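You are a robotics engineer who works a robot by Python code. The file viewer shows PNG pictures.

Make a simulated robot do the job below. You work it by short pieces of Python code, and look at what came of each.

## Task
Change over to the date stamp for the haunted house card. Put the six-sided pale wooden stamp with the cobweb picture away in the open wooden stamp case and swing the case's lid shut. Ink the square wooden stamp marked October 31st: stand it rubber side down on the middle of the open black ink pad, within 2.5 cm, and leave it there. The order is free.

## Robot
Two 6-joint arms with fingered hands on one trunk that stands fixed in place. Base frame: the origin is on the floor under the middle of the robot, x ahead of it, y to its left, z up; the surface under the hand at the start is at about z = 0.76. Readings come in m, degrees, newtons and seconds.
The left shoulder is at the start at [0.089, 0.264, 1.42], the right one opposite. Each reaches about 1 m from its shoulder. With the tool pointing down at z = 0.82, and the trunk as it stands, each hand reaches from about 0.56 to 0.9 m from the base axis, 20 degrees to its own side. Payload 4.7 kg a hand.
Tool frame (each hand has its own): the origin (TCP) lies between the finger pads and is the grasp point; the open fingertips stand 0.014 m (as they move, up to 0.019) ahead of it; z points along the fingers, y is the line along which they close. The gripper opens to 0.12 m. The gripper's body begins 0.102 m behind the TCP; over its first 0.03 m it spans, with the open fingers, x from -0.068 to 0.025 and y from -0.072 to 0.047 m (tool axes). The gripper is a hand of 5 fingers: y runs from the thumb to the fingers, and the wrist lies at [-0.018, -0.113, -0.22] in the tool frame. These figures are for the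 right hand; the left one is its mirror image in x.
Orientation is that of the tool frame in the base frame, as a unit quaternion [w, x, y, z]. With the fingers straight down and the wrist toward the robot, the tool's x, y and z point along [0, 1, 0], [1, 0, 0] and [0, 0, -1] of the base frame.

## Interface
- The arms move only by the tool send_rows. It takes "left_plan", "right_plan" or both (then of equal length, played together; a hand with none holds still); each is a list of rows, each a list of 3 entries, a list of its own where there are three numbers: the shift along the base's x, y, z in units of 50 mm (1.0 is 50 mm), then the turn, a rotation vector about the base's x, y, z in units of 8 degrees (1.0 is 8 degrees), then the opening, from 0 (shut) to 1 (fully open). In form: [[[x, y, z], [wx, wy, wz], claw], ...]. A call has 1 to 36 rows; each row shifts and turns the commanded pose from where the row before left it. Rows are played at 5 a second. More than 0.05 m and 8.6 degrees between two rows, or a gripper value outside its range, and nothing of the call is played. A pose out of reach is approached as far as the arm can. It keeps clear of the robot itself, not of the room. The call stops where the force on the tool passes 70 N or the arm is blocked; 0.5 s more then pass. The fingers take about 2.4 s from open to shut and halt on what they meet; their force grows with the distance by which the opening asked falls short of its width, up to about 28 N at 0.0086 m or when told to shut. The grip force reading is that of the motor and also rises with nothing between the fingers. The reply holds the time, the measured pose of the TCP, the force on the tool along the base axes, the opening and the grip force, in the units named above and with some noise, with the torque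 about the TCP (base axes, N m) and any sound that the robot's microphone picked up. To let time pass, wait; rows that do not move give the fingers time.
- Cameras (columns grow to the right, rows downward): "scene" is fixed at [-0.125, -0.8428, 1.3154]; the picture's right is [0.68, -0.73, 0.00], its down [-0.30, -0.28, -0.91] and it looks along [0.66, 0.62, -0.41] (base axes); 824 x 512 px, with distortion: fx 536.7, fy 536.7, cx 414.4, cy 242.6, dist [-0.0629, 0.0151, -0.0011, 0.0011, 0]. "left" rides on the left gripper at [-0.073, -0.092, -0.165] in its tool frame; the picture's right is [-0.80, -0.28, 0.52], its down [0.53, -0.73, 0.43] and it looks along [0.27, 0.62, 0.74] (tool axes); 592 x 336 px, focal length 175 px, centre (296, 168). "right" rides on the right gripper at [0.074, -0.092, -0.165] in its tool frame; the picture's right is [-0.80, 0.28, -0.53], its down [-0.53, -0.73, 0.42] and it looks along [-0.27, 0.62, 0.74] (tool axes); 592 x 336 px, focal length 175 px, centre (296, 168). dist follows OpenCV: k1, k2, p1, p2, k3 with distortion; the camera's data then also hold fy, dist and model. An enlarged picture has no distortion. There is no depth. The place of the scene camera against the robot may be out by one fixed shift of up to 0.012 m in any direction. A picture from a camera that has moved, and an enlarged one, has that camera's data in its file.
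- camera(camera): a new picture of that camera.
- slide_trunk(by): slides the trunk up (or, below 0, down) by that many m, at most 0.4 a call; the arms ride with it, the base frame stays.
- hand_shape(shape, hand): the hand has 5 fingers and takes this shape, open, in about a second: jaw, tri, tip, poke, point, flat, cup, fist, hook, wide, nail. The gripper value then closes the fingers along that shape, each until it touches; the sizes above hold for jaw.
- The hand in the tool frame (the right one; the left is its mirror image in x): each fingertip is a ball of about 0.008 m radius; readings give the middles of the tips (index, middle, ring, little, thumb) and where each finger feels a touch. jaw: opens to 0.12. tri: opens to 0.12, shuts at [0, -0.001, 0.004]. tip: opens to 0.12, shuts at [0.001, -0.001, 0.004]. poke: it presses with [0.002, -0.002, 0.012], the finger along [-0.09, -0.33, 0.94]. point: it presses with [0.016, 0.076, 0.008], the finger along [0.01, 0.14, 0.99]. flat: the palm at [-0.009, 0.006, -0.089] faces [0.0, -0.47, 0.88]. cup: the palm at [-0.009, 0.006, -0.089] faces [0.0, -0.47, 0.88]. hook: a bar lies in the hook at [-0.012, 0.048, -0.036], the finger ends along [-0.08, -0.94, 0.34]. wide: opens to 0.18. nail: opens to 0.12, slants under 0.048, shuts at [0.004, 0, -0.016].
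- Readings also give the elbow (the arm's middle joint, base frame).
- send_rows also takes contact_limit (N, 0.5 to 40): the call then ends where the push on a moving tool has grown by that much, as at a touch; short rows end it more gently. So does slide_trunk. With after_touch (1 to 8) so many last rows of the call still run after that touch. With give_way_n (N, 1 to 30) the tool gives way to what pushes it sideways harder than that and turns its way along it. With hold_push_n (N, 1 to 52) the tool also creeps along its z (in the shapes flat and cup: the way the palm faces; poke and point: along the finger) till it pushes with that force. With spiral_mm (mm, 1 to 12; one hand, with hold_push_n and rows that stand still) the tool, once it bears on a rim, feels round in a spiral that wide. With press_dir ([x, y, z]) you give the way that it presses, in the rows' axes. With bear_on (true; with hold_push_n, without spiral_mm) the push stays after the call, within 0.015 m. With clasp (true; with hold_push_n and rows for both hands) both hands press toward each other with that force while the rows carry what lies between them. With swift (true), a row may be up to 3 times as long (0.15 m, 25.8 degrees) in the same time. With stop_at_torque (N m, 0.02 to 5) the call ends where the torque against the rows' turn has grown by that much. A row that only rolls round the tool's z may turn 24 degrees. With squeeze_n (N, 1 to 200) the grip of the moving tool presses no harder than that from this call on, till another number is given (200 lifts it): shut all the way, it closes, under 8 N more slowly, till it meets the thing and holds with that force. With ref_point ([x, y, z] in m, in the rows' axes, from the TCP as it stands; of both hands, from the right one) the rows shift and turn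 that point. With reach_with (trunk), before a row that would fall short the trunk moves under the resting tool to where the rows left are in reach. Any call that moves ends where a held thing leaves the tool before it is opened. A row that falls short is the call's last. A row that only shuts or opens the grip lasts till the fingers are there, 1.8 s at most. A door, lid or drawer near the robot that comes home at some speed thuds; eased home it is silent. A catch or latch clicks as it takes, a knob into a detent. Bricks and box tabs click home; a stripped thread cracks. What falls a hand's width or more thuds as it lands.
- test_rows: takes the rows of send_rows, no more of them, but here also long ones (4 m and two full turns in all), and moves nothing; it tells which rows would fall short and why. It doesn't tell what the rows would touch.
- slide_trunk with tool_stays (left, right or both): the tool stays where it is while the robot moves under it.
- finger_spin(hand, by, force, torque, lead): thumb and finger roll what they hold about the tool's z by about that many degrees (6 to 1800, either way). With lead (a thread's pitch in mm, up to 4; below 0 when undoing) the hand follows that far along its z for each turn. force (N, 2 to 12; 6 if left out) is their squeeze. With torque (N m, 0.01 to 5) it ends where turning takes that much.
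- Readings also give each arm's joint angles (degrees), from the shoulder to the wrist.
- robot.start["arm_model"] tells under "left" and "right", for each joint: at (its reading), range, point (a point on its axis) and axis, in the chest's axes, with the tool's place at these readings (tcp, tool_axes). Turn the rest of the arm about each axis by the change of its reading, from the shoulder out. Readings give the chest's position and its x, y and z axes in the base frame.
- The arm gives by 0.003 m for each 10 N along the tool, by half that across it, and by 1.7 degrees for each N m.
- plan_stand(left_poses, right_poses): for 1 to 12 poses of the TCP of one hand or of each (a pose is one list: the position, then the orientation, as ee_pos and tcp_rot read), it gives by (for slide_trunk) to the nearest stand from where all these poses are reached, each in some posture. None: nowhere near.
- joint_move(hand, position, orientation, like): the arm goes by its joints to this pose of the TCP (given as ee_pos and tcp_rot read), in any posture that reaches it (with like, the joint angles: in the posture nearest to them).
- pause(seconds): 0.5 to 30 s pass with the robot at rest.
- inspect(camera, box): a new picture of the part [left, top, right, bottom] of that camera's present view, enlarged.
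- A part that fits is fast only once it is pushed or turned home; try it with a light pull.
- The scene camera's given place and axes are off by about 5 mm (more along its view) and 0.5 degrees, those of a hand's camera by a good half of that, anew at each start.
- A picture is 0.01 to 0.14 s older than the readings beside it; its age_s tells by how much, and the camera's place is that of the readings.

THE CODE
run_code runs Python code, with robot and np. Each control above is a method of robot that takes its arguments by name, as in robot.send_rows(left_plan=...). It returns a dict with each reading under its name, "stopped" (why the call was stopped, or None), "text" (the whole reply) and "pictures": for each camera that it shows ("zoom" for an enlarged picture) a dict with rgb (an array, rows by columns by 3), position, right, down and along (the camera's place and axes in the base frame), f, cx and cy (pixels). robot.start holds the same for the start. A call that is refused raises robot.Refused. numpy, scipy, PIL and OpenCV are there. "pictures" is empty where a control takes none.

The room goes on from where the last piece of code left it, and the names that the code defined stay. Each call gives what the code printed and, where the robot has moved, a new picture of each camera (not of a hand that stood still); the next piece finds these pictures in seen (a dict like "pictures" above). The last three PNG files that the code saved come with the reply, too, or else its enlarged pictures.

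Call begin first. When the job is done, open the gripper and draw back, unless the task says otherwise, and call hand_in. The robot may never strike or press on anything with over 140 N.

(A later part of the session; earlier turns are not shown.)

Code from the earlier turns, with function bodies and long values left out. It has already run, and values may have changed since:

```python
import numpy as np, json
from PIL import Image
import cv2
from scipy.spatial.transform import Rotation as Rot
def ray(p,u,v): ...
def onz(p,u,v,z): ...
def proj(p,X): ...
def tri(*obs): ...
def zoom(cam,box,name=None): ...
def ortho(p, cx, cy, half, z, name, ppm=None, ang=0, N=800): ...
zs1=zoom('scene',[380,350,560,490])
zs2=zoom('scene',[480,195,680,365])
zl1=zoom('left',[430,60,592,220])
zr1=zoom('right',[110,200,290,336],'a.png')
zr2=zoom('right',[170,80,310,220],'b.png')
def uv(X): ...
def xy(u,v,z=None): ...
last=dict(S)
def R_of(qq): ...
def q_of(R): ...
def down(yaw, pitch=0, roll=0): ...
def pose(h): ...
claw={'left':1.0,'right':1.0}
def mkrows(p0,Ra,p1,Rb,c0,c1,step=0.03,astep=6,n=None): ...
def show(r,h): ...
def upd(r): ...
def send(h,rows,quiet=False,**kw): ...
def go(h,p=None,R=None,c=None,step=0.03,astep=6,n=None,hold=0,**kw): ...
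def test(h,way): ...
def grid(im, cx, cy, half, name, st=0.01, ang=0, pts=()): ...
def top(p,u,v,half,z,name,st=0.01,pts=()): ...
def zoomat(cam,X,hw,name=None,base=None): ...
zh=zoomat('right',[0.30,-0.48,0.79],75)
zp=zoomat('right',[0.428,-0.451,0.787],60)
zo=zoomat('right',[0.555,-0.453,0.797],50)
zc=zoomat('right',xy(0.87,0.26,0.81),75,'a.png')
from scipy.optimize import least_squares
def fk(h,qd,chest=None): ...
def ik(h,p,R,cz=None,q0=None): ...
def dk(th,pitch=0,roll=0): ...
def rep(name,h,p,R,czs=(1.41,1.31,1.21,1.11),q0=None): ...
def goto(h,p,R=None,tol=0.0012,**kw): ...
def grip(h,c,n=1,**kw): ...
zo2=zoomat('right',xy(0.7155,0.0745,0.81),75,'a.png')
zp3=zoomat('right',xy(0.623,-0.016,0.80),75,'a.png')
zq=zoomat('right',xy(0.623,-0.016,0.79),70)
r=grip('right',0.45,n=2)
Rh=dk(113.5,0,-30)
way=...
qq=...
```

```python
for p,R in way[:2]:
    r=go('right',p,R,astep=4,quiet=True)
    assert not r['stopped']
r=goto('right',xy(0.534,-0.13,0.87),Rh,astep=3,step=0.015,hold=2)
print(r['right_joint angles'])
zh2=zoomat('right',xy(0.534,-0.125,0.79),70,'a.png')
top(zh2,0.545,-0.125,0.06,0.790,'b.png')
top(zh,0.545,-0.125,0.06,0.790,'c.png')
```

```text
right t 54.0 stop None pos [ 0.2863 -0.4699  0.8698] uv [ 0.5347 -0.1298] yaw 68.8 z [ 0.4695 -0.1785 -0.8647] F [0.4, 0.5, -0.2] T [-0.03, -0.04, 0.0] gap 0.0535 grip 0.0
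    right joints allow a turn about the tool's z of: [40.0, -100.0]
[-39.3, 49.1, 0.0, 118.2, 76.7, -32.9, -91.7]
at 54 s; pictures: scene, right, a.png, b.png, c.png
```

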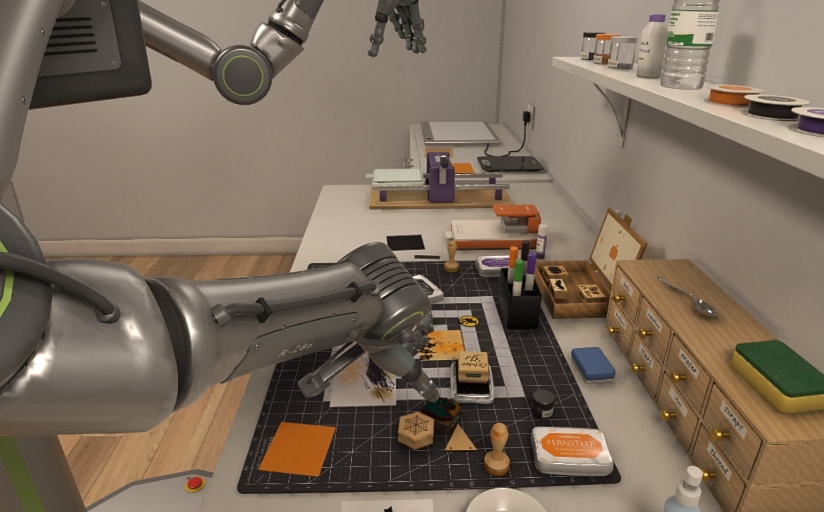

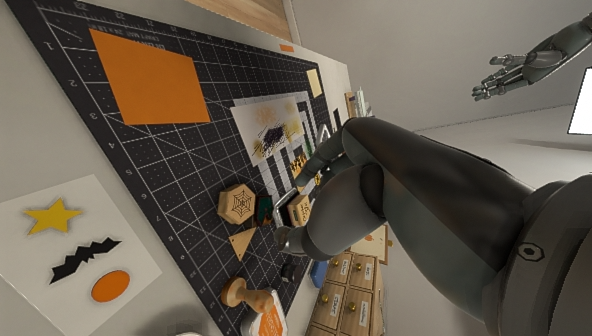

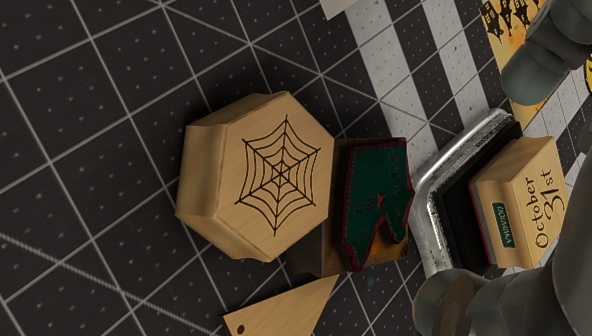

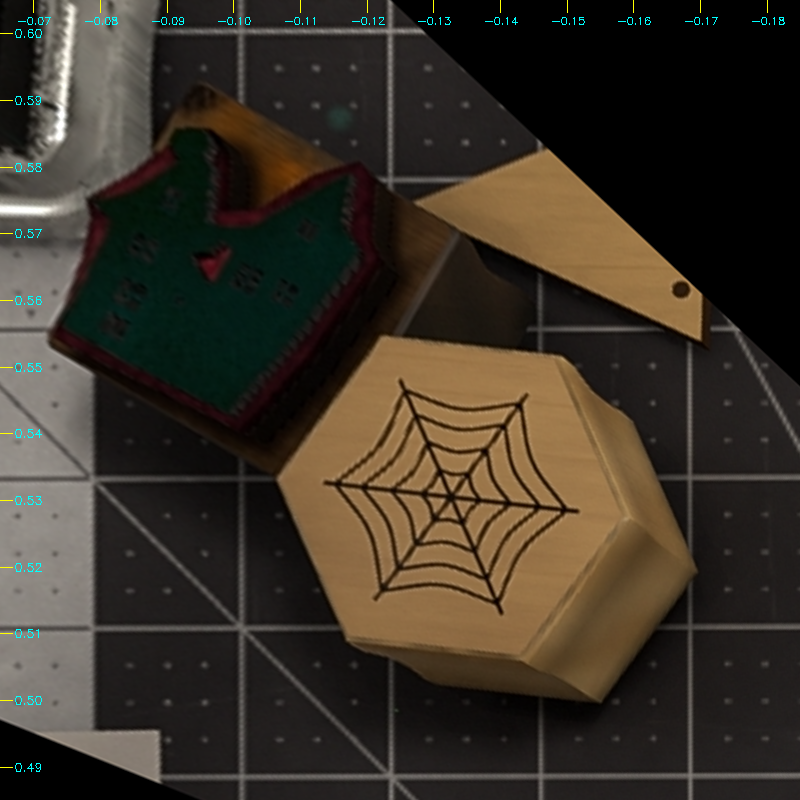

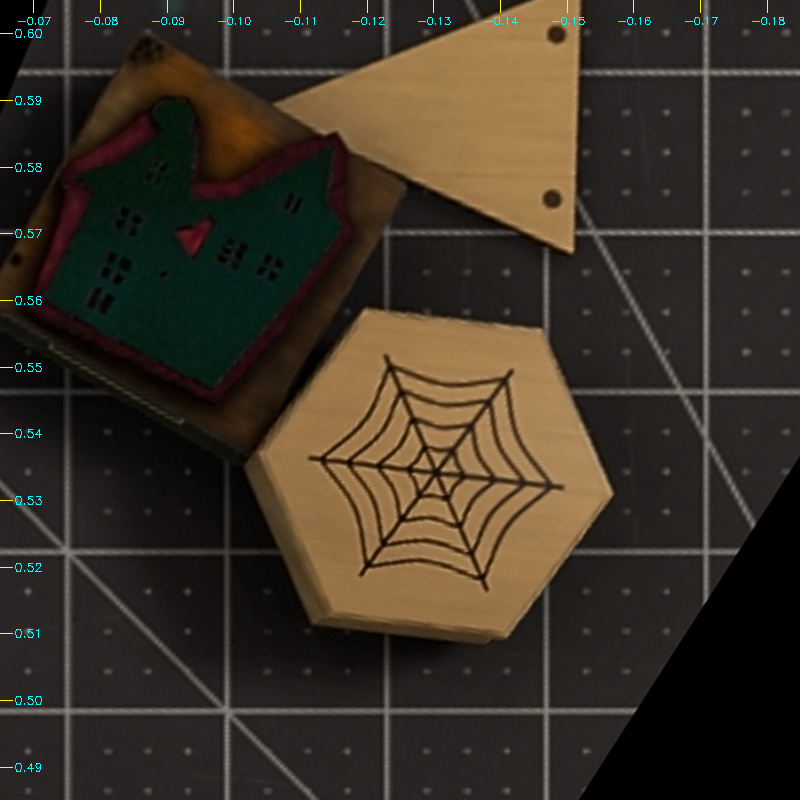

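```python
zh3=zoom('right',[60,60,260,200]); zh4=zoom('right',[130,150,290,330])
def crosses(p,z=0.765,uc=0.56,vc=0.04,half=0.32,N=1600):
    c=xy(uc,vc); im=ortho(p,c[0],c[1],half,z,None,ang=-45,N=N); s=2*half/N
    g=cv2.cvtColor(im,cv2.COLOR_RGB2GRAY).astype(np.float32)
    k=16; T=np.zeros((2*k+1,2*k+1),np.float32); T[k-1:k+2,:]=1; T[:,k-1:k+2]=1; T=cv2.GaussianBlur(T,(0,0),0.9)
    m=cv2.matchTemplate(g,T,cv2.TM_CCOEFF_NORMED); m=np.nan_to_num(m)
    mx=cv2.dilate(m,np.ones((21,21))); out=[]
    for i,j in zip(*np.where((m==mx)&(m>0.8))):
        if not(0<i<m.shape[0]-1 and 0<j<m.shape[1]-1): continue
        if g[i:i+2*k+1,j:j+2*k+1].min()<3: continue
        di=0.5*(m[i-1,j]-m[i+1,j])/(m[i-1,j]-2*m[i,j]+m[i+1,j]); dj=0.5*(m[i,j-1]-m[i,j+1])/(m[i,j-1]-2*m[i,j]+m[i,j+1])
        out.append((uc+(N/2-(i+k+di))*s, vc+(N/2-(j+k+dj))*s))
    return np.array(out)
views=dict(zr1=zr1,zr2=zr2,zh=zh,zp=zp,zo=zo,zc=zc,zo2=zo2,zp3=zp3,zq=zq,zh2=zh2,zh3=zh3,zh4=zh4,zs1=zs1,zs2=zs2,zl1=zl1)
CR={}
for k,p in views.items():
    c=crosses(p);CR[k]=c
    if len(c):
        ph=np.angle(np.exp(2j*np.pi*c/0.0254).mean(0))/2/np.pi*0.0254
        print(k,len(c),c.mean(0),'phase',ph)
```

```text
zr1 35 [ 0.6648 -0.091 ] phase [-0.0094  0.0004]
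zr2 21 [0.6921 0.2297] phase [-0.0094  0.0011]
zh 11 [ 0.5639 -0.1293] phase [-0.0088  0.    ]
zp 15 [ 0.7322 -0.0267] phase [-0.0078  0.0004]
zo 9 [0.7658 0.0544] phase [-0.0075  0.0008]
zc 5 [0.7707 0.2938] phase [-0.0065 -0.0009]
zo2 4 [0.7736 0.0558] phase [-0.0075 -0.0013]
zq 5 [ 0.6889 -0.0986] phase [-0.007  -0.0021]
zh2 6 [ 0.5168 -0.1458] phase [-0.0124 -0.0019]
zh3 28 [ 0.4043 -0.0417] phase [ 0.0124 -0.0018]
zh4 22 [ 0.5737 -0.1392] phase [ 0.0126 -0.0018]
zs1 30 [ 0.6249 -0.0874] phase [0.0111 0.0057]
zs2 15 [0.6956 0.2437] phase [0.0115 0.0084]
zl1 11 [0.7133 0.2888] phase [-0.0118  0.0001]
at 54 s; pictures: 128_zoom.png, 129_zoom.png
```

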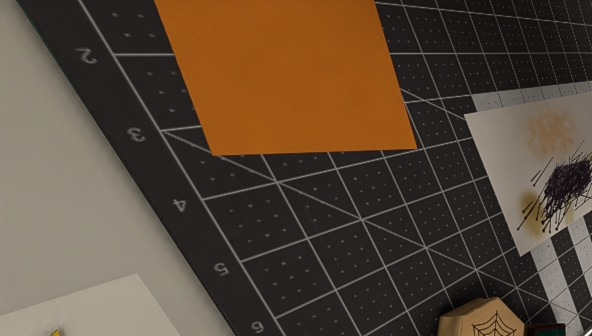

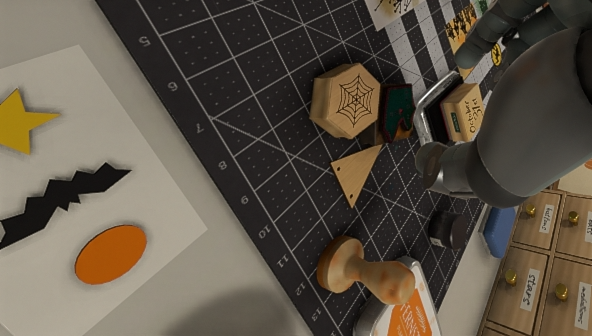

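```python
def corr(p,e):
    A=np.array([p['right'],p['down'],p['along']]).T
    p2=dict(p); p2['position']=np.array(p['position'])+A@e[:3]
    B=A@Rot.from_rotvec(e[3:6]).as_matrix()
    p2['right'],p2['down'],p2['along']=B[:,0],B[:,1],B[:,2]
    return p2
camof=lambda k:{'s':'scene','l':'left'}.get(k[1],'right')
OBS=[]
for k,c in CR.items():
    if len(c)==0: continue
    ph=np.angle(np.exp(2j*np.pi*c/0.0254).mean(0))/2/np.pi*0.0254
    if ph[0]>0: ph[0]-=0.0254
    n=np.round((c-ph)/0.0254); ok=np.abs(c-ph-n*0.0254).max(1)<0.005
    px=np.array([proj(views[k],xy(a,b,0.765)) for a,b in c[ok]])
    OBS.append((k,px,n[ok]))
def unpack(x): return dict(right=x[0:6],scene=x[6:12],left=x[12:18]),x[18:23]
def res(x,det=False):
    E,(u0,v0,a,z,sc)=unpack(x);out=[]
    for k,px,n in OBS:
        p=corr(views[k],E[camof(k)])
        g=(n-[24,0])*0.0254*(1+sc); g=np.c_[g[:,0]*np.cos(a)-g[:,1]*np.sin(a)+u0,g[:,0]*np.sin(a)+g[:,1]*np.cos(a)+v0]
        e=np.array([uv(onz(p,*w,z))[:2] for w in px])-g
        if det: print(k,len(e),'mean',e.mean(0)*1000,'sd',e.std(0)*1000)
        out.append((e/0.0005*min(1,np.sqrt(8/len(e)))).ravel())
    out.append(np.r_[E['right'][:3]/0.003,E['right'][3:]/0.005,E['scene'][:3]/0.008,E['scene'][3:]/0.009,E['left'][:3]/0.003,E['left'][3:]/0.005,sc/0.002])
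    return np.concatenate(out)
x0=np.r_[np.zeros(18),24*0.0254-0.009,0,0,0.765,0]
sol=least_squares(res,x0,loss='soft_l1',x_scale=0.001)
E,G=unpack(sol.x);print(E,G);_=res(sol.x,True)
C=lambda p,cam='right':corr(p,E[cam])
for nm,p,px in (('zh',zh,proj(zh,xy(0.5341,-0.1304,0.79))),): pass
X,e=tri((C(zh),*proj(zh,xy(0.5341,-0.1304,0.79))),(C(zh2),*proj(zh2,xy(0.5304,-0.1326,0.79))),(C(zs1,'scene'),216,268),(C(zr1),149,283));print('hex',uv(X),e)
HEX=uv(X)
```

```text
{'right': array([-0.001 ,  0.0022,  0.0031, -0.0047,  0.0001,  0.0017]), 'scene': array([0.0043, 0.0093, 0.0035, 0.0017, 0.0032, 0.0016]), 'left': array([ 0.0022, -0.0008, -0.0002,  0.0001,  0.0018, -0.002 ])} [ 0.6004 -0.0022 -0.0028  0.763  -0.0018]
zr1 35 mean [-0.465   0.2552] sd [0.142  0.0578]
zr2 21 mean [-0.3912 -0.1713] sd [0.0949 0.3375]
zh 11 mean [ 0.1086 -0.0559] sd [0.033  0.0423]
zp 15 mean [ 0.4006 -0.1011] sd [0.0912 0.0427]
zo 9 mean [ 0.5431 -0.0734] sd [0.0434 0.0464]
zc 5 mean [0.4251 0.3047] sd [0.0218 0.0369]
zo2 4 mean [-0.4113  0.2336] sd [0.0535 0.201 ]
zq 5 mean [-0.1633 -0.4081] sd [0.0456 0.036 ]
zh2 6 mean [0.1982 0.0903] sd [0.0799 0.0161]
zh3 28 mean [ 0.0592 -0.0312] sd [0.1117 0.0621]
zh4 22 mean [-0.2242  0.0133] sd [0.232  0.0614]
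zs1 30 mean [-0.0005 -0.0047] sd [0.0393 0.0323]
zs2 15 mean [-0.0013  0.0034] sd [0.0298 0.1753]
zl1 11 mean [-0.0047  0.0122] sd [0.0536 0.2655]
hex [ 0.5336 -0.1319  0.7875] [0.0003, 0.0003, 0.0004, 0.0004]
at 54 s; pictures: none, as the robot has not moved
```

```python
cs2,cr2,cl1,cc=C(zs2,'scene'),C(zr2),C(zl1,'left'),C(zc)
def T(n,*o):
    X,e=tri(*o);print(n,uv(X),e);return uv(X)
T('case FL',(cs2,273,197),(cr2,252,72),(cl1,287,221),(cc,80,165))
T('case BL',(cs2,433,196),(cr2,335,78),(cl1,303,143),(cc,219,31))
T('case FR',(cs2,332,325),(cr2,288,183),(cl1,515,238))
T('case BR',(cr2,371,172),(cl1,516,143),(cc,440,192))
T('lid TL',(cs2,494,38),(cr2,380,23),(cl1,320,60))
T('lid TR',(cs2,610,146),(cr2,425,127),(cl1,590,35))
T('tab',(cs2,555,63),(cr2,409,66),(cl1,442,36))
T('pumpkin',(cs2,334,221),(cr2,288,95),(cl1,331,194),(cc,191,157))
T('bat',(cs2,343,266),(cr2,293,132),(cl1,404,207),(cc,273,233))
T('pen black',(cs2,245,139),(cr2,257,98),(cl1,473,234))
T('pen orange',(cs2,209,157),(cr2,236,117),(cl1,527,270))
top(cc,0.87,0.27,0.09,0.792,'a.png')
top(cl1,0.87,0.27,0.09,0.792,'b.png')
zs3=zoom('scene',[530,200,667,325],'c.png')
```

```text
case FL [0.8048 0.3506 0.7881] [0.0073, 0.0025, 0.0048, 0.0009]
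case BL [0.9298 0.3481 0.7892] [0.0014, 0.0032, 0.003, 0.0015]
case FR [0.8034 0.1668 0.791 ] [0.0011, 0.0029, 0.0019]
case BR [0.9263 0.1673 0.7937] [0.0022, 0.0026, 0.0005]
lid TL [0.9577 0.3488 0.9132] [0.0011, 0.0019, 0.0017]
lid TR [0.9583 0.1679 0.9117] [0.0016, 0.0015, 0.0005]
tab [0.9601 0.258  0.929 ] [0.0013, 0.0015, 0.0006]
pumpkin [0.8445 0.3107 0.7898] [0.0015, 0.0015, 0.0005, 0.0003]
bat [0.8331 0.2461 0.7895] [0.0009, 0.0015, 0.0004, 0.0004]
pen black [0.7534 0.224  0.8944] [0.0005, 0.0007, 0.0003]
pen orange [0.7244 0.1966 0.8959] [0.0004, 0.0006, 0.0005]
at 54 s; pictures: a.png, b.png, c.png
```

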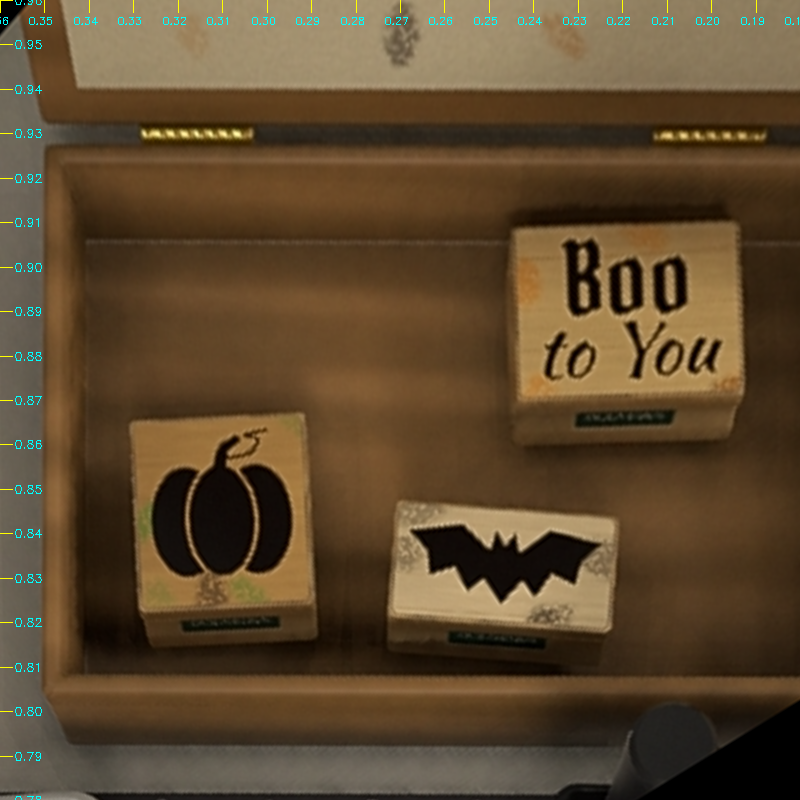

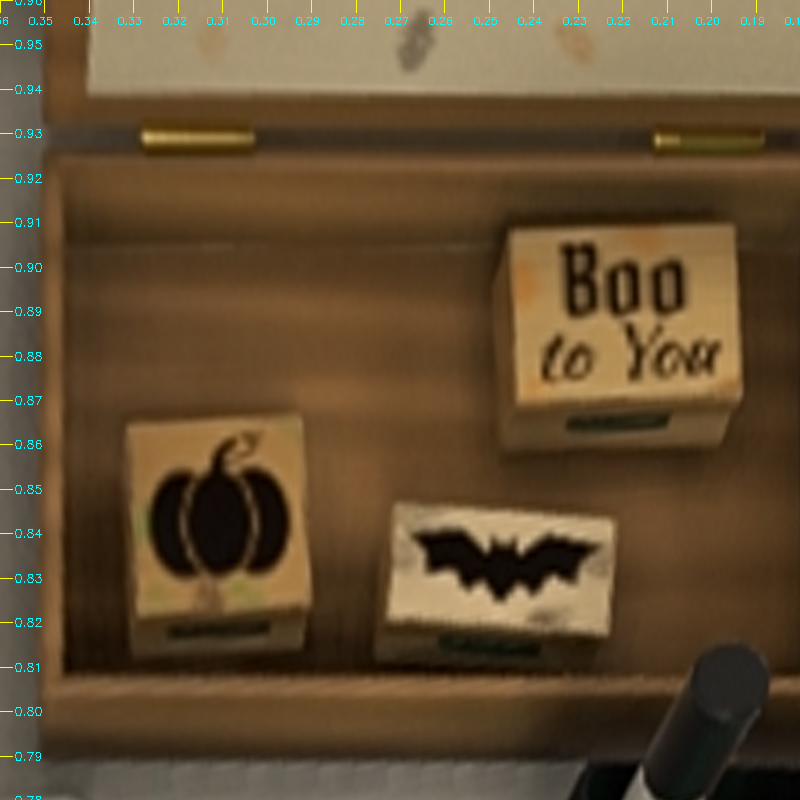

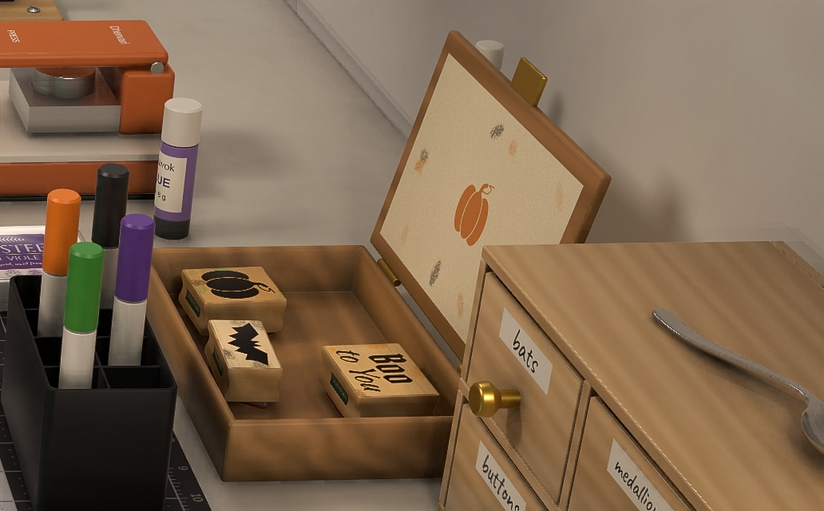

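```python
grip('right',0.49,n=1,quiet=True)
ball=np.array([0,-0.001,0.004])
tgt=xy(HEX[0],HEX[1],0.7795)-Rh.apply(ball)
goto('right',tgt+[0,0,0.03],Rh,step=0.012,tol=0.0008,hold=1)
zoomat('right',xy(0.534,-0.13,0.795),60,'a.png')
goto('right',tgt,Rh,step=0.005,tol=0.0008,contact_limit=3)
print(tgt, last['right_fingertips'])
zoomat('right',xy(0.534,-0.13,0.785),60,'b.png')
zoomat('scene',xy(0.534,-0.13,0.79),70,'c.png')
```

```text
right t 56.9 stop None pos [ 0.2828 -0.4702  0.8115] uv [ 0.5325 -0.1325] yaw 68.8 z [ 0.4695 -0.1785 -0.8647] F [0.2, 0.1, -0.2] T [0.02, -0.03, -0.01] gap 0.0581 grip 0.0
    right joints allow a turn about the tool's z of: [60.0, -110.0]
right t 59.6 stop None pos [ 0.2824 -0.4696  0.7831] uv [ 0.5317 -0.1324] yaw 68.2 z [ 0.4619 -0.1869 -0.867 ] F [-0.9, -0.1, 0.2] T [-0.01, 0.0, 0.01] gap 0.0581 grip 0.0
    right joints allow a turn about the tool's z of: [60.0, -100.0]
[ 0.2825 -0.4689  0.783 ] [[-0.0001, 0.0381, 0.0047], [-0.0098, -0.0038, -0.0559], [-0.0297, -0.0089, -0.0648], [-0.0428, -0.0111, -0.0732], [-0.0002, -0.0388, 0.0048]]
at 60 s; pictures: scene, right, a.png, b.png, c.png
```

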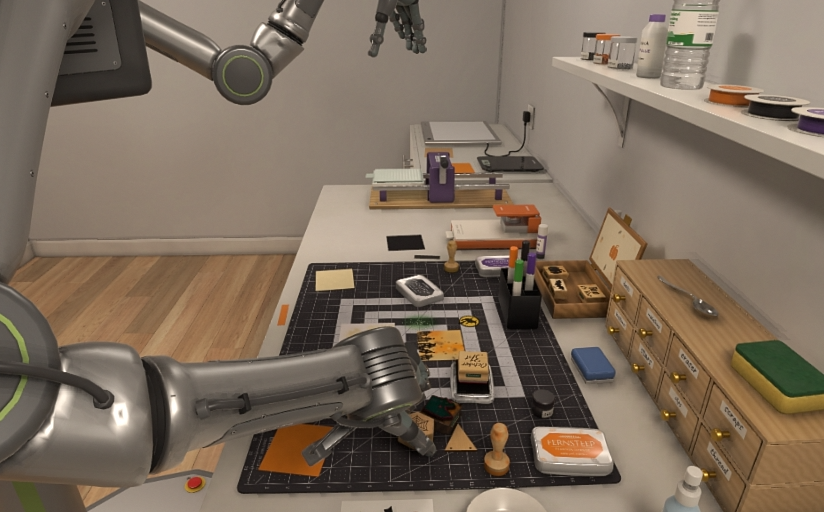

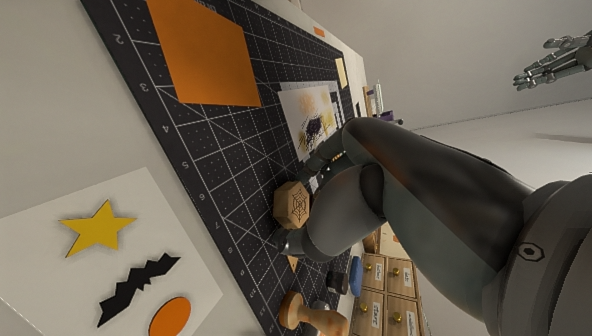

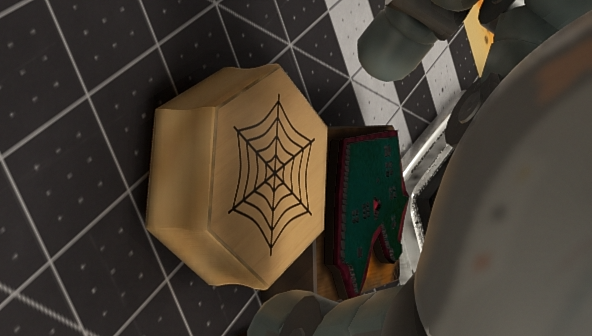

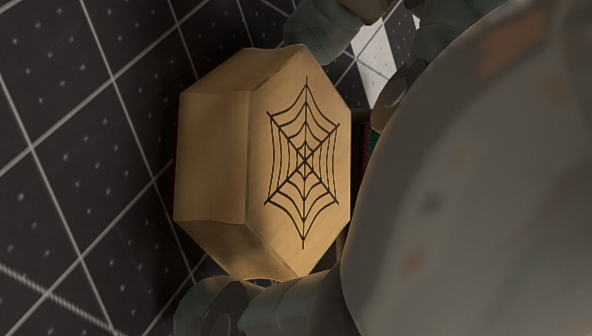

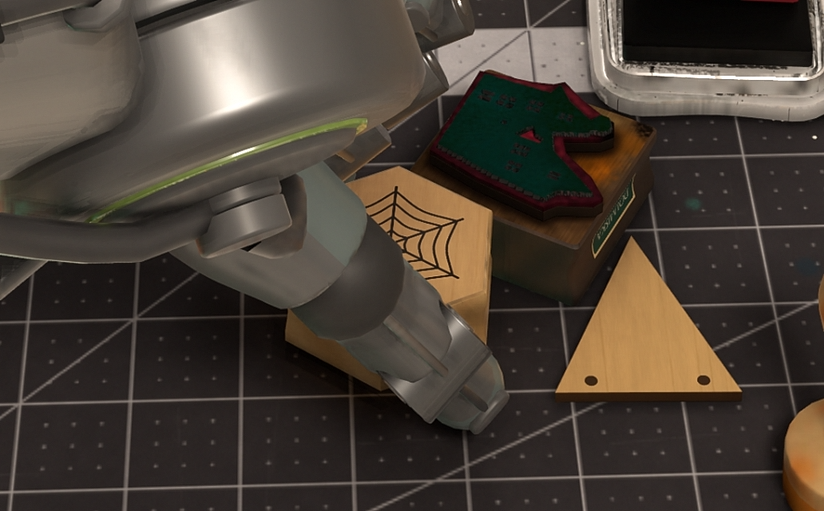

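```python
r=grip('right',0.0,n=2,squeeze_n=10); print(r['right_fingertips'])
grasp_pose=pose('right')
zg0=zoomat('right',xy(0.534,-0.13,0.785),60,'a.png')
r=go('right',tgt+[-0.002,0.000,0.03],Rh,step=0.006,hold=2); print(r['right_fingertips'])
zg1=zoomat('right',xy(0.534,-0.13,0.815),60,'b.png')
zg1s=zoomat('scene',xy(0.534,-0.13,0.80),70,'c.png'); g1_pose=pose('right')
```

```text
right t 61.4 stop None pos [ 0.2825 -0.4698  0.7829] uv [ 0.532  -0.1324] yaw 68.2 z [ 0.4619 -0.1869 -0.867 ] F [-0.3, -0.6, 0.1] T [0.03, 0.03, 0.0] gap 0.0434 grip 10.2
    right joints allow a turn about the tool's z of: [60.0, -100.0]
    right_touch [[-0.0004, 0.0234, 0.0045], None, None, None, [0.0003, -0.0244, 0.0036]]
[[-0.0003, 0.0288, 0.0042], [-0.0104, -0.0043, -0.0669], [-0.0292, -0.0075, -0.0742], [-0.0424, -0.0085, -0.0819], [-0.0002, -0.0307, 0.0027]]
right t 63.1 stop None pos [ 0.2808 -0.4681  0.8127] uv [ 0.5296 -0.1324] yaw 68.9 z [ 0.4662 -0.1758 -0.867 ] F [1.0, -0.4, -0.4] T [0.01, -0.01, 0.03] gap 0.0434 grip 9.6
    right joints allow a turn about the tool's z of: [220.0, -110.0]
    right_touch [[0.0002, 0.0229, 0.0038], None, None, None, [0.001, -0.0242, 0.0037]]
[[-0.0002, 0.0292, 0.0048], [-0.0105, -0.0025, -0.0694], [-0.03, -0.0049, -0.0782], [-0.044, -0.0069, -0.0842], [-0.0002, -0.0307, 0.0027]]
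at 63 s; pictures: scene, right, a.png, b.png, c.png
```

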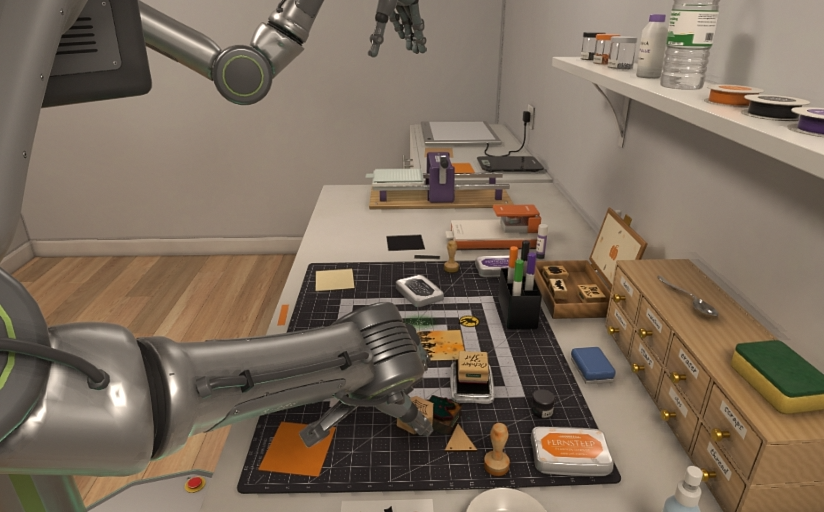

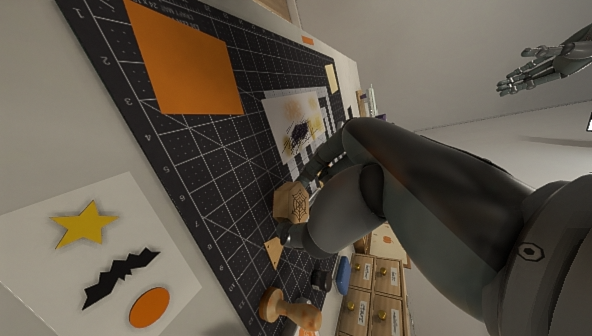

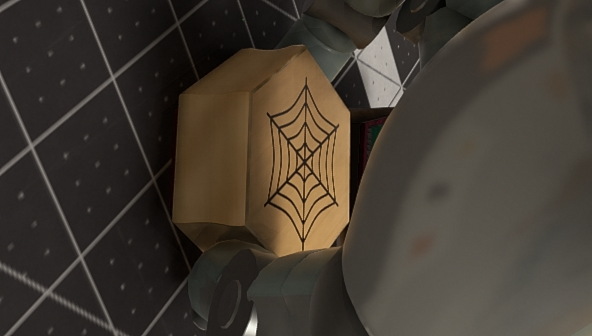

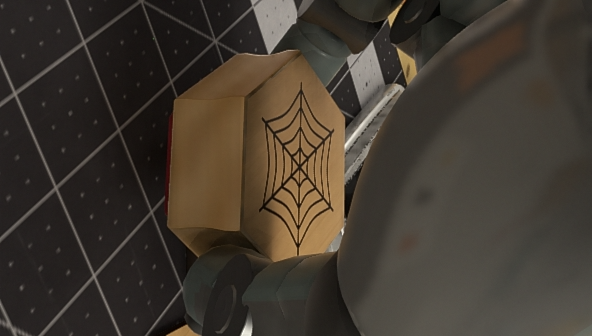

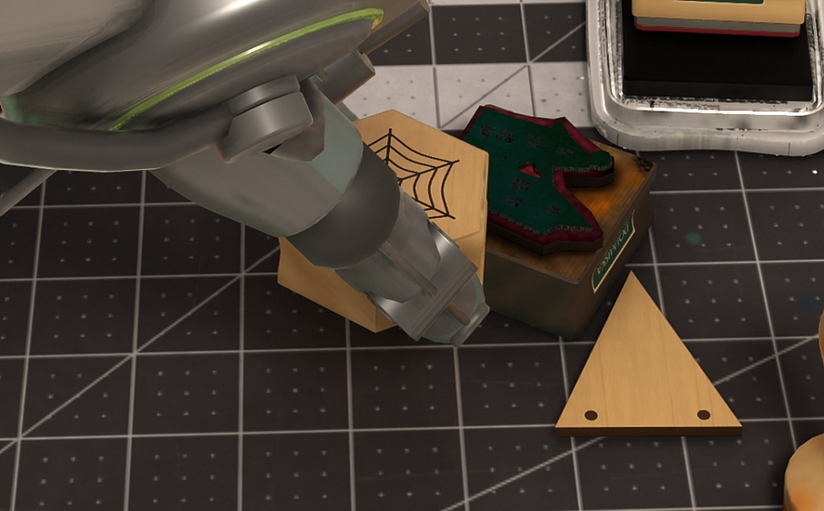

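```python
Rc=dk(60,0,-30)
go('right',xy(0.53,-0.13,0.90),Rh,step=0.015,quiet=True)
r=go('right',xy(0.62,0.08,0.95),Rc,step=0.02,astep=3); print(r['right_joint angles'])
r=upd(robot.slide_trunk(by=-0.07,tool_stays='right')); show(r,'right'); print(r['chest position'],r['right_joint angles'],r['left_ee_pos'])
way=[(xy(0.70,0.29,0.96),Rc),(xy(0.84,0.295,0.92),Rc),(xy(0.885,0.292,0.85),Rc),(xy(0.894,0.291,0.783),Rc)]
t=test('right',way)
qq=None
for p,R in way:
    qq,e,J=ik('right',p,R,None,qq);print(round(e,1),np.round(qq),'elbow',uv(J[3]),'wrist',uv(J[5]))
```

```text
right t 69.0 stop None pos [ 0.4951 -0.3831  0.9509] uv [0.621  0.0792] yaw 15.0 z [ 0.1313 -0.4853 -0.8644] F [0.3, -1.0, -0.5] T [-0.01, 0.01, 0.03] gap 0.0434 grip 10.2
    right joints allow a turn about the tool's z of: [50.0, -70.0]
    right_touch [[0.0003, 0.0229, 0.0044], None, None, None, [0.0, -0.0237, 0.0026]]
[-3.7, 10.8, 0.0, 129.6, -5.4, -82.1, -22.8]
right t 70.7 stop None pos [ 0.4958 -0.3815  0.9515] uv [0.6203 0.0808] yaw 15.1 z [ 0.1344 -0.4851 -0.8641] F [0.2, 1.1, 0.0] T [-0.02, 0.0, 0.03] gap 0.0434 grip 10.3
    right_touch [[0.0001, 0.0227, 0.0037], None, None, None, [-0.0003, -0.0237, 0.0037]]
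[0.0063, -0.0017, 1.3425] [2.4, 15.1, 0.0, 137.5, -2.6, -96.3, -20.6] [0.7093, -0.0224, 1.1507]
every row is in reach
right fingertips at the last pose, as now bent (base frame): [[0.866, -0.422, 0.778], [0.828, -0.403, 0.847], [0.83, -0.415, 0.865], [0.83, -0.425, 0.877], [0.808, -0.436, 0.78]]
0.0 [ 27.   4.   0. 104. -14. -87. -22.] elbow [0.4038 0.0178 0.9764] wrist [0.5613 0.239  1.1598]
0.0 [ 35.  16.   0.  78.  -2. -70. -18.] elbow [0.5014 0.0011 1.0283] wrist [0.7013 0.244  1.1198]
0.0 [ 38.  17.   0.  59.  -1. -54. -18.] elbow [0.5157 0.0083 1.0434] wrist [0.7463 0.241  1.0498]
0.0 [ 40.  16.   0.  43.  -3. -40. -17.] elbow [0.5171 0.0263 1.0531] wrist [0.7553 0.24   0.9828]
at 71 s; pictures: scene, right, left
```

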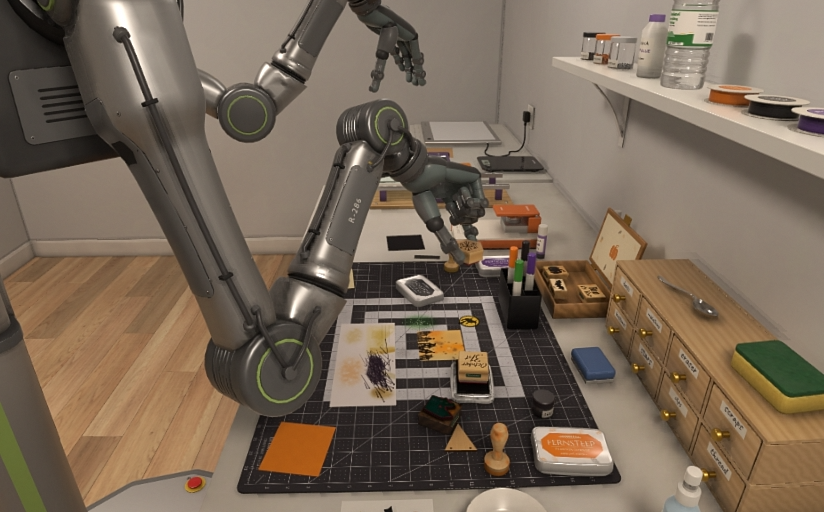

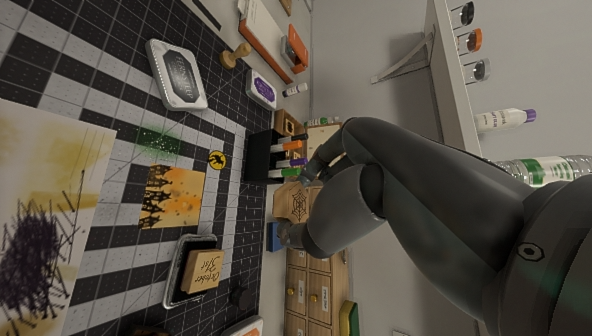

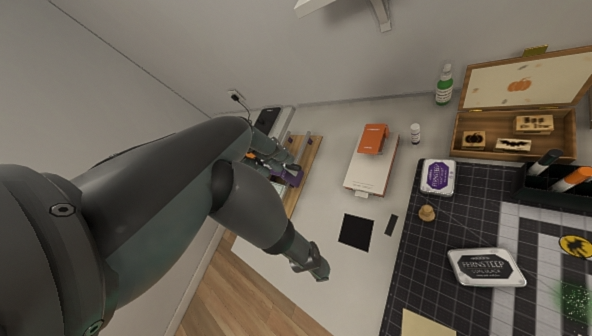

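```python
go('right',xy(0.70,0.29,0.96),Rc,step=0.02,quiet=True)
go('right',xy(0.84,0.295,0.92),Rc,step=0.02,quiet=True)
r=goto('right',xy(0.888,0.292,0.845),Rc,step=0.01,contact_limit=4)
za=zoomat('scene',xy(0.87,0.28,0.86),85,'a.png')
zb=zoomat('left',xy(0.88,0.28,0.82),65,'b.png')
zd=zoomat('right',xy(0.888,0.292,0.82),75,'c.png')
```

```text
right t 80.3 stop None pos [ 0.8341 -0.4216  0.8445] uv [0.8879 0.2917] yaw 15.0 z [ 0.1308 -0.4806 -0.8671] F [0.0, 0.3, -0.1] T [0.0, -0.01, 0.03] gap 0.0434 grip 9.0
    right joints allow a turn about the tool's z of: [80.0, -50.0]
    right_touch [[0.0005, 0.0229, 0.0039], None, None, None, [-0.0002, -0.0243, 0.003]]
at 80 s; pictures: scene, right, a.png, b.png, c.png
```

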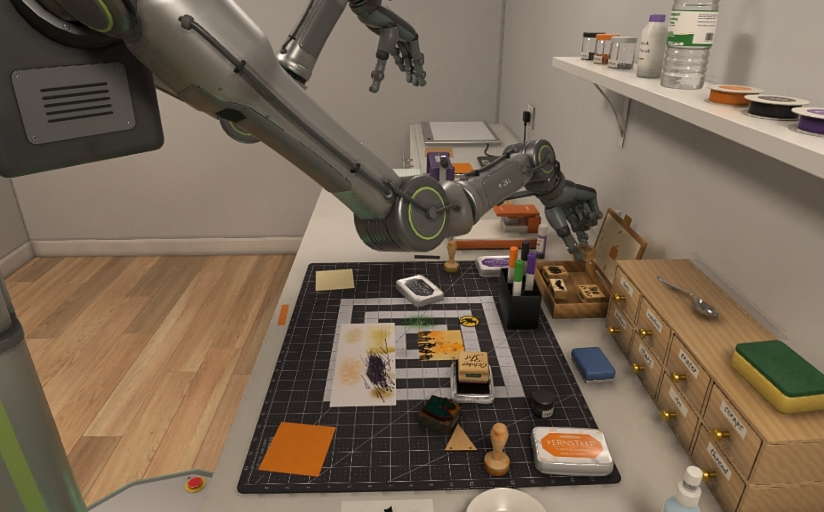

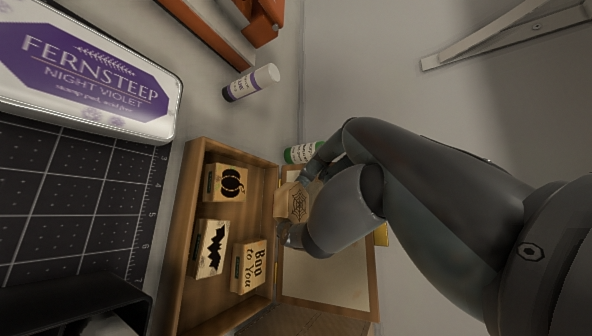

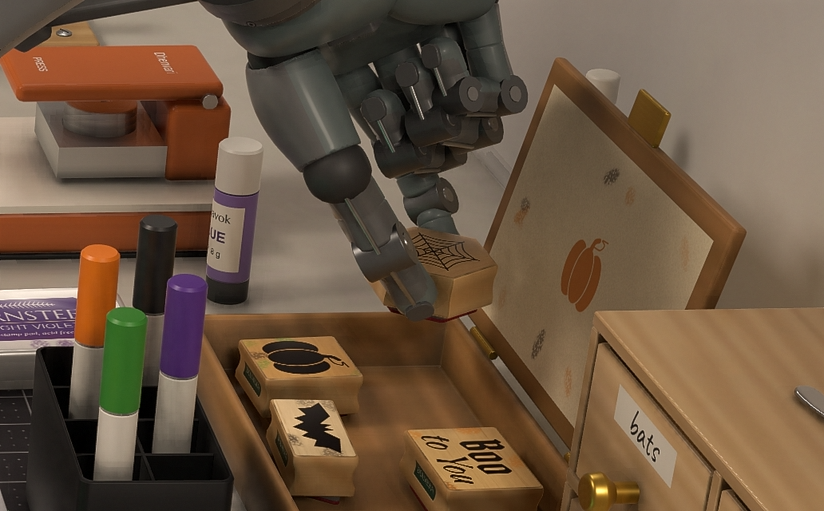

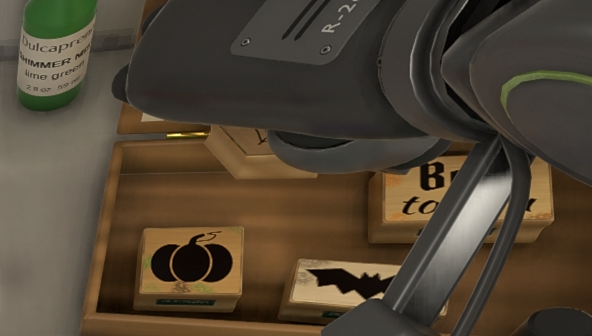

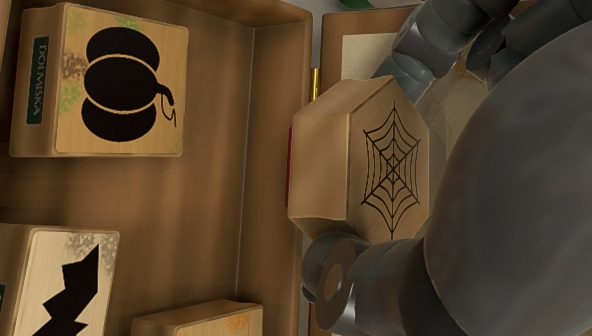

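```python
w=T('web',(C(za,'scene'),441,251),(C(zd),393,169)); print('tcp',uv(pose('right')[0]))
hex_t=grasp_pose[1].inv().apply(xy(*HEX)-grasp_pose[0]); print('pred',uv(pose('right')[0]+pose('right')[1].apply(hex_t)))
T('pumpkin BR',(C(za,'scene'),362,373),(C(zd),183,154))
T('pumpkin BL',(C(za,'scene'),333,337),(C(zd),188,27))
T('wall BL in top',(C(za,'scene'),450,318),(C(zd),306,18))
T('little pip',(C(za,'scene'),513,95),(C(zd),393,169))
tc=xy(0.896,0.291,0.7875)-Rc.apply(hex_t); print(uv(tc))
r=goto('right',tc+[0,0,0.033],Rc,step=0.006,tol=0.0007,contact_limit=3)
za=zoomat('scene',xy(0.88,0.28,0.83),68,'a.png')
zd=zoomat('right',xy(0.885,0.292,0.80),70,'c.png')
top(C(zd),0.88,0.28,0.07,0.792,'b.png')
```

```text
web [0.8945 0.2906 0.8485] [0.0005, 0.0005]
tcp [0.8879 0.2917 0.8445]
pred [0.8893 0.2906 0.8491]
pumpkin BR [0.8687 0.2937 0.7894] [0.0001, 0.0001]
pumpkin BL [0.8678 0.3331 0.7873] [0.0003, 0.0003]
wall BL in top [0.9266 0.3492 0.7883] [0.0007, 0.0007]
little pip [0.9018 0.2952 0.885 ] [0.0361, 0.0361]
[0.8946 0.292  0.7829]
right t 83.3 stop None pos [ 0.8389 -0.4264  0.8163] uv [0.8947 0.2917] yaw 14.9 z [ 0.1259 -0.4861 -0.8648] F [0.3, -0.2, -0.2] T [0.01, 0.01, 0.01] gap 0.0434 grip 9.8
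    right joints allow a turn about the tool's z of: [70.0, -40.0]
    right_touch [[-0.0002, 0.023, 0.0037], None, None, None, [-0.0002, -0.024, 0.0024]]
at 83 s; pictures: scene, right, a.png, c.png, b.png
```

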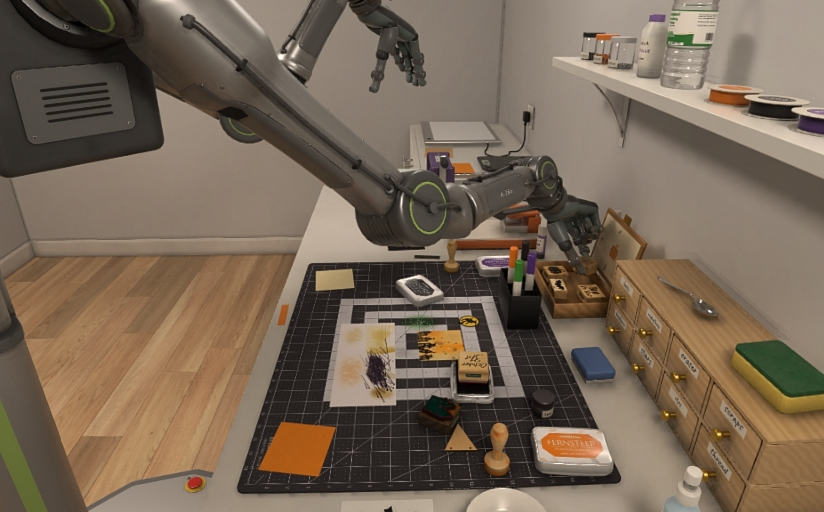

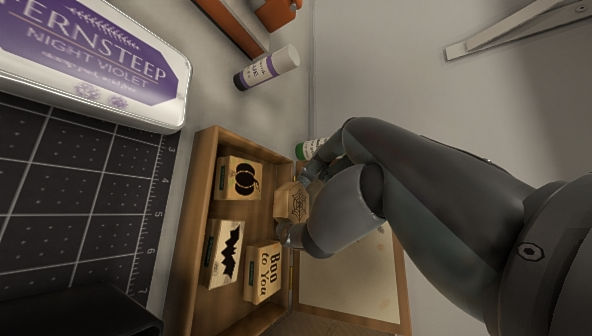

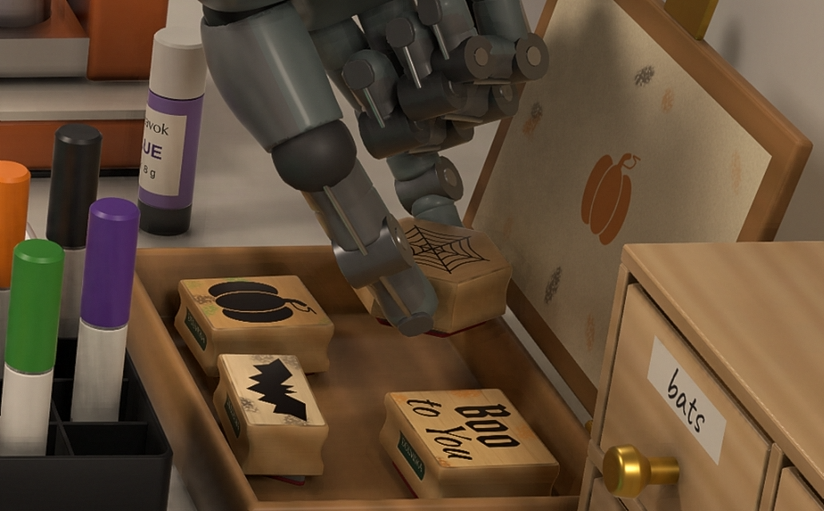

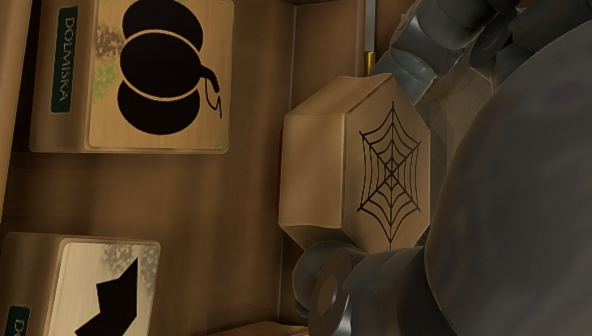

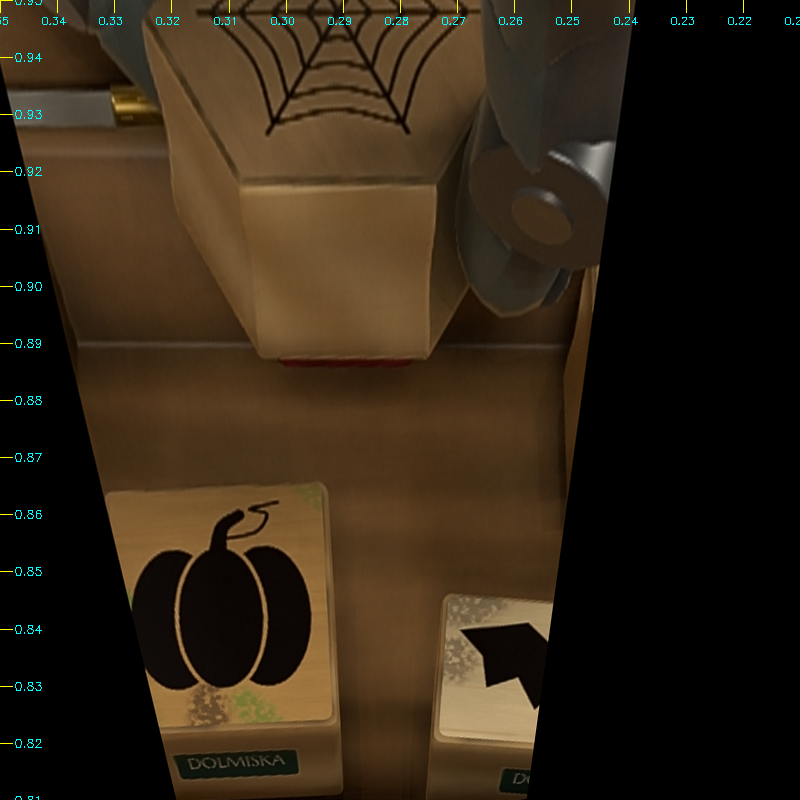

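```python
def hexpts(cen,R,af=0.047,h0=0,h1=-0.019):
    rr=af/np.sqrt(3)
    return [np.array([cen+R.apply([rr*np.cos(a),rr*np.sin(a),h]) for a in np.radians(np.arange(6)*60+30)]) for h in (h0,h1)]
def overlay(p,polys,name,sc=2,crop=None,pts=()):
    im=cv2.resize(p['rgb'],None,fx=sc,fy=sc,interpolation=cv2.INTER_CUBIC)
    im=np.clip(im.astype(float)*1.5,0,255).astype(np.uint8)
    for P in polys:
        px=np.array([(proj(p,X)+0.0)*sc for X in P]); cv2.polylines(im,[np.round(px*16).astype(np.int32)],True,(0,255,0),1,cv2.LINE_AA,4)
    for X in pts:
        px=proj(p,X)*sc; cv2.circle(im,(int(px[0]),int(px[1])),3,(255,0,0),-1)
    if crop: im=im[crop[1]*sc:crop[3]*sc,crop[0]*sc:crop[2]*sc]
    Image.fromarray(im).save(name)
pp,RR=pose('right'); cen=pp+RR.apply(hex_t); Rhex=RR*grasp_pose[1].inv()*Rot.from_euler('z',68.5,degrees=True)
print(uv(cen))
rim=[xy(0.808,0.171,0.792),xy(0.923,0.171,0.792),xy(0.923,0.346,0.792),xy(0.808,0.346,0.792)]
overlay(C(za,'scene'),hexpts(cen,Rhex)+[rim],'a.png',3,(280,160,580,400),[cen])
overlay(C(zd),hexpts(cen,Rhex)+[rim],'b.png',3,(200,20,480,320),[cen])
overlay(C(zg0),hexpts(xy(*HEX),Rot.from_euler('z',68.5,degrees=True)),'c.png',3,(130,20,410,320),[xy(*HEX)])
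```

```text
[0.8961 0.2907 0.8209]
at 83 s; pictures: a.png, b.png, c.png
```

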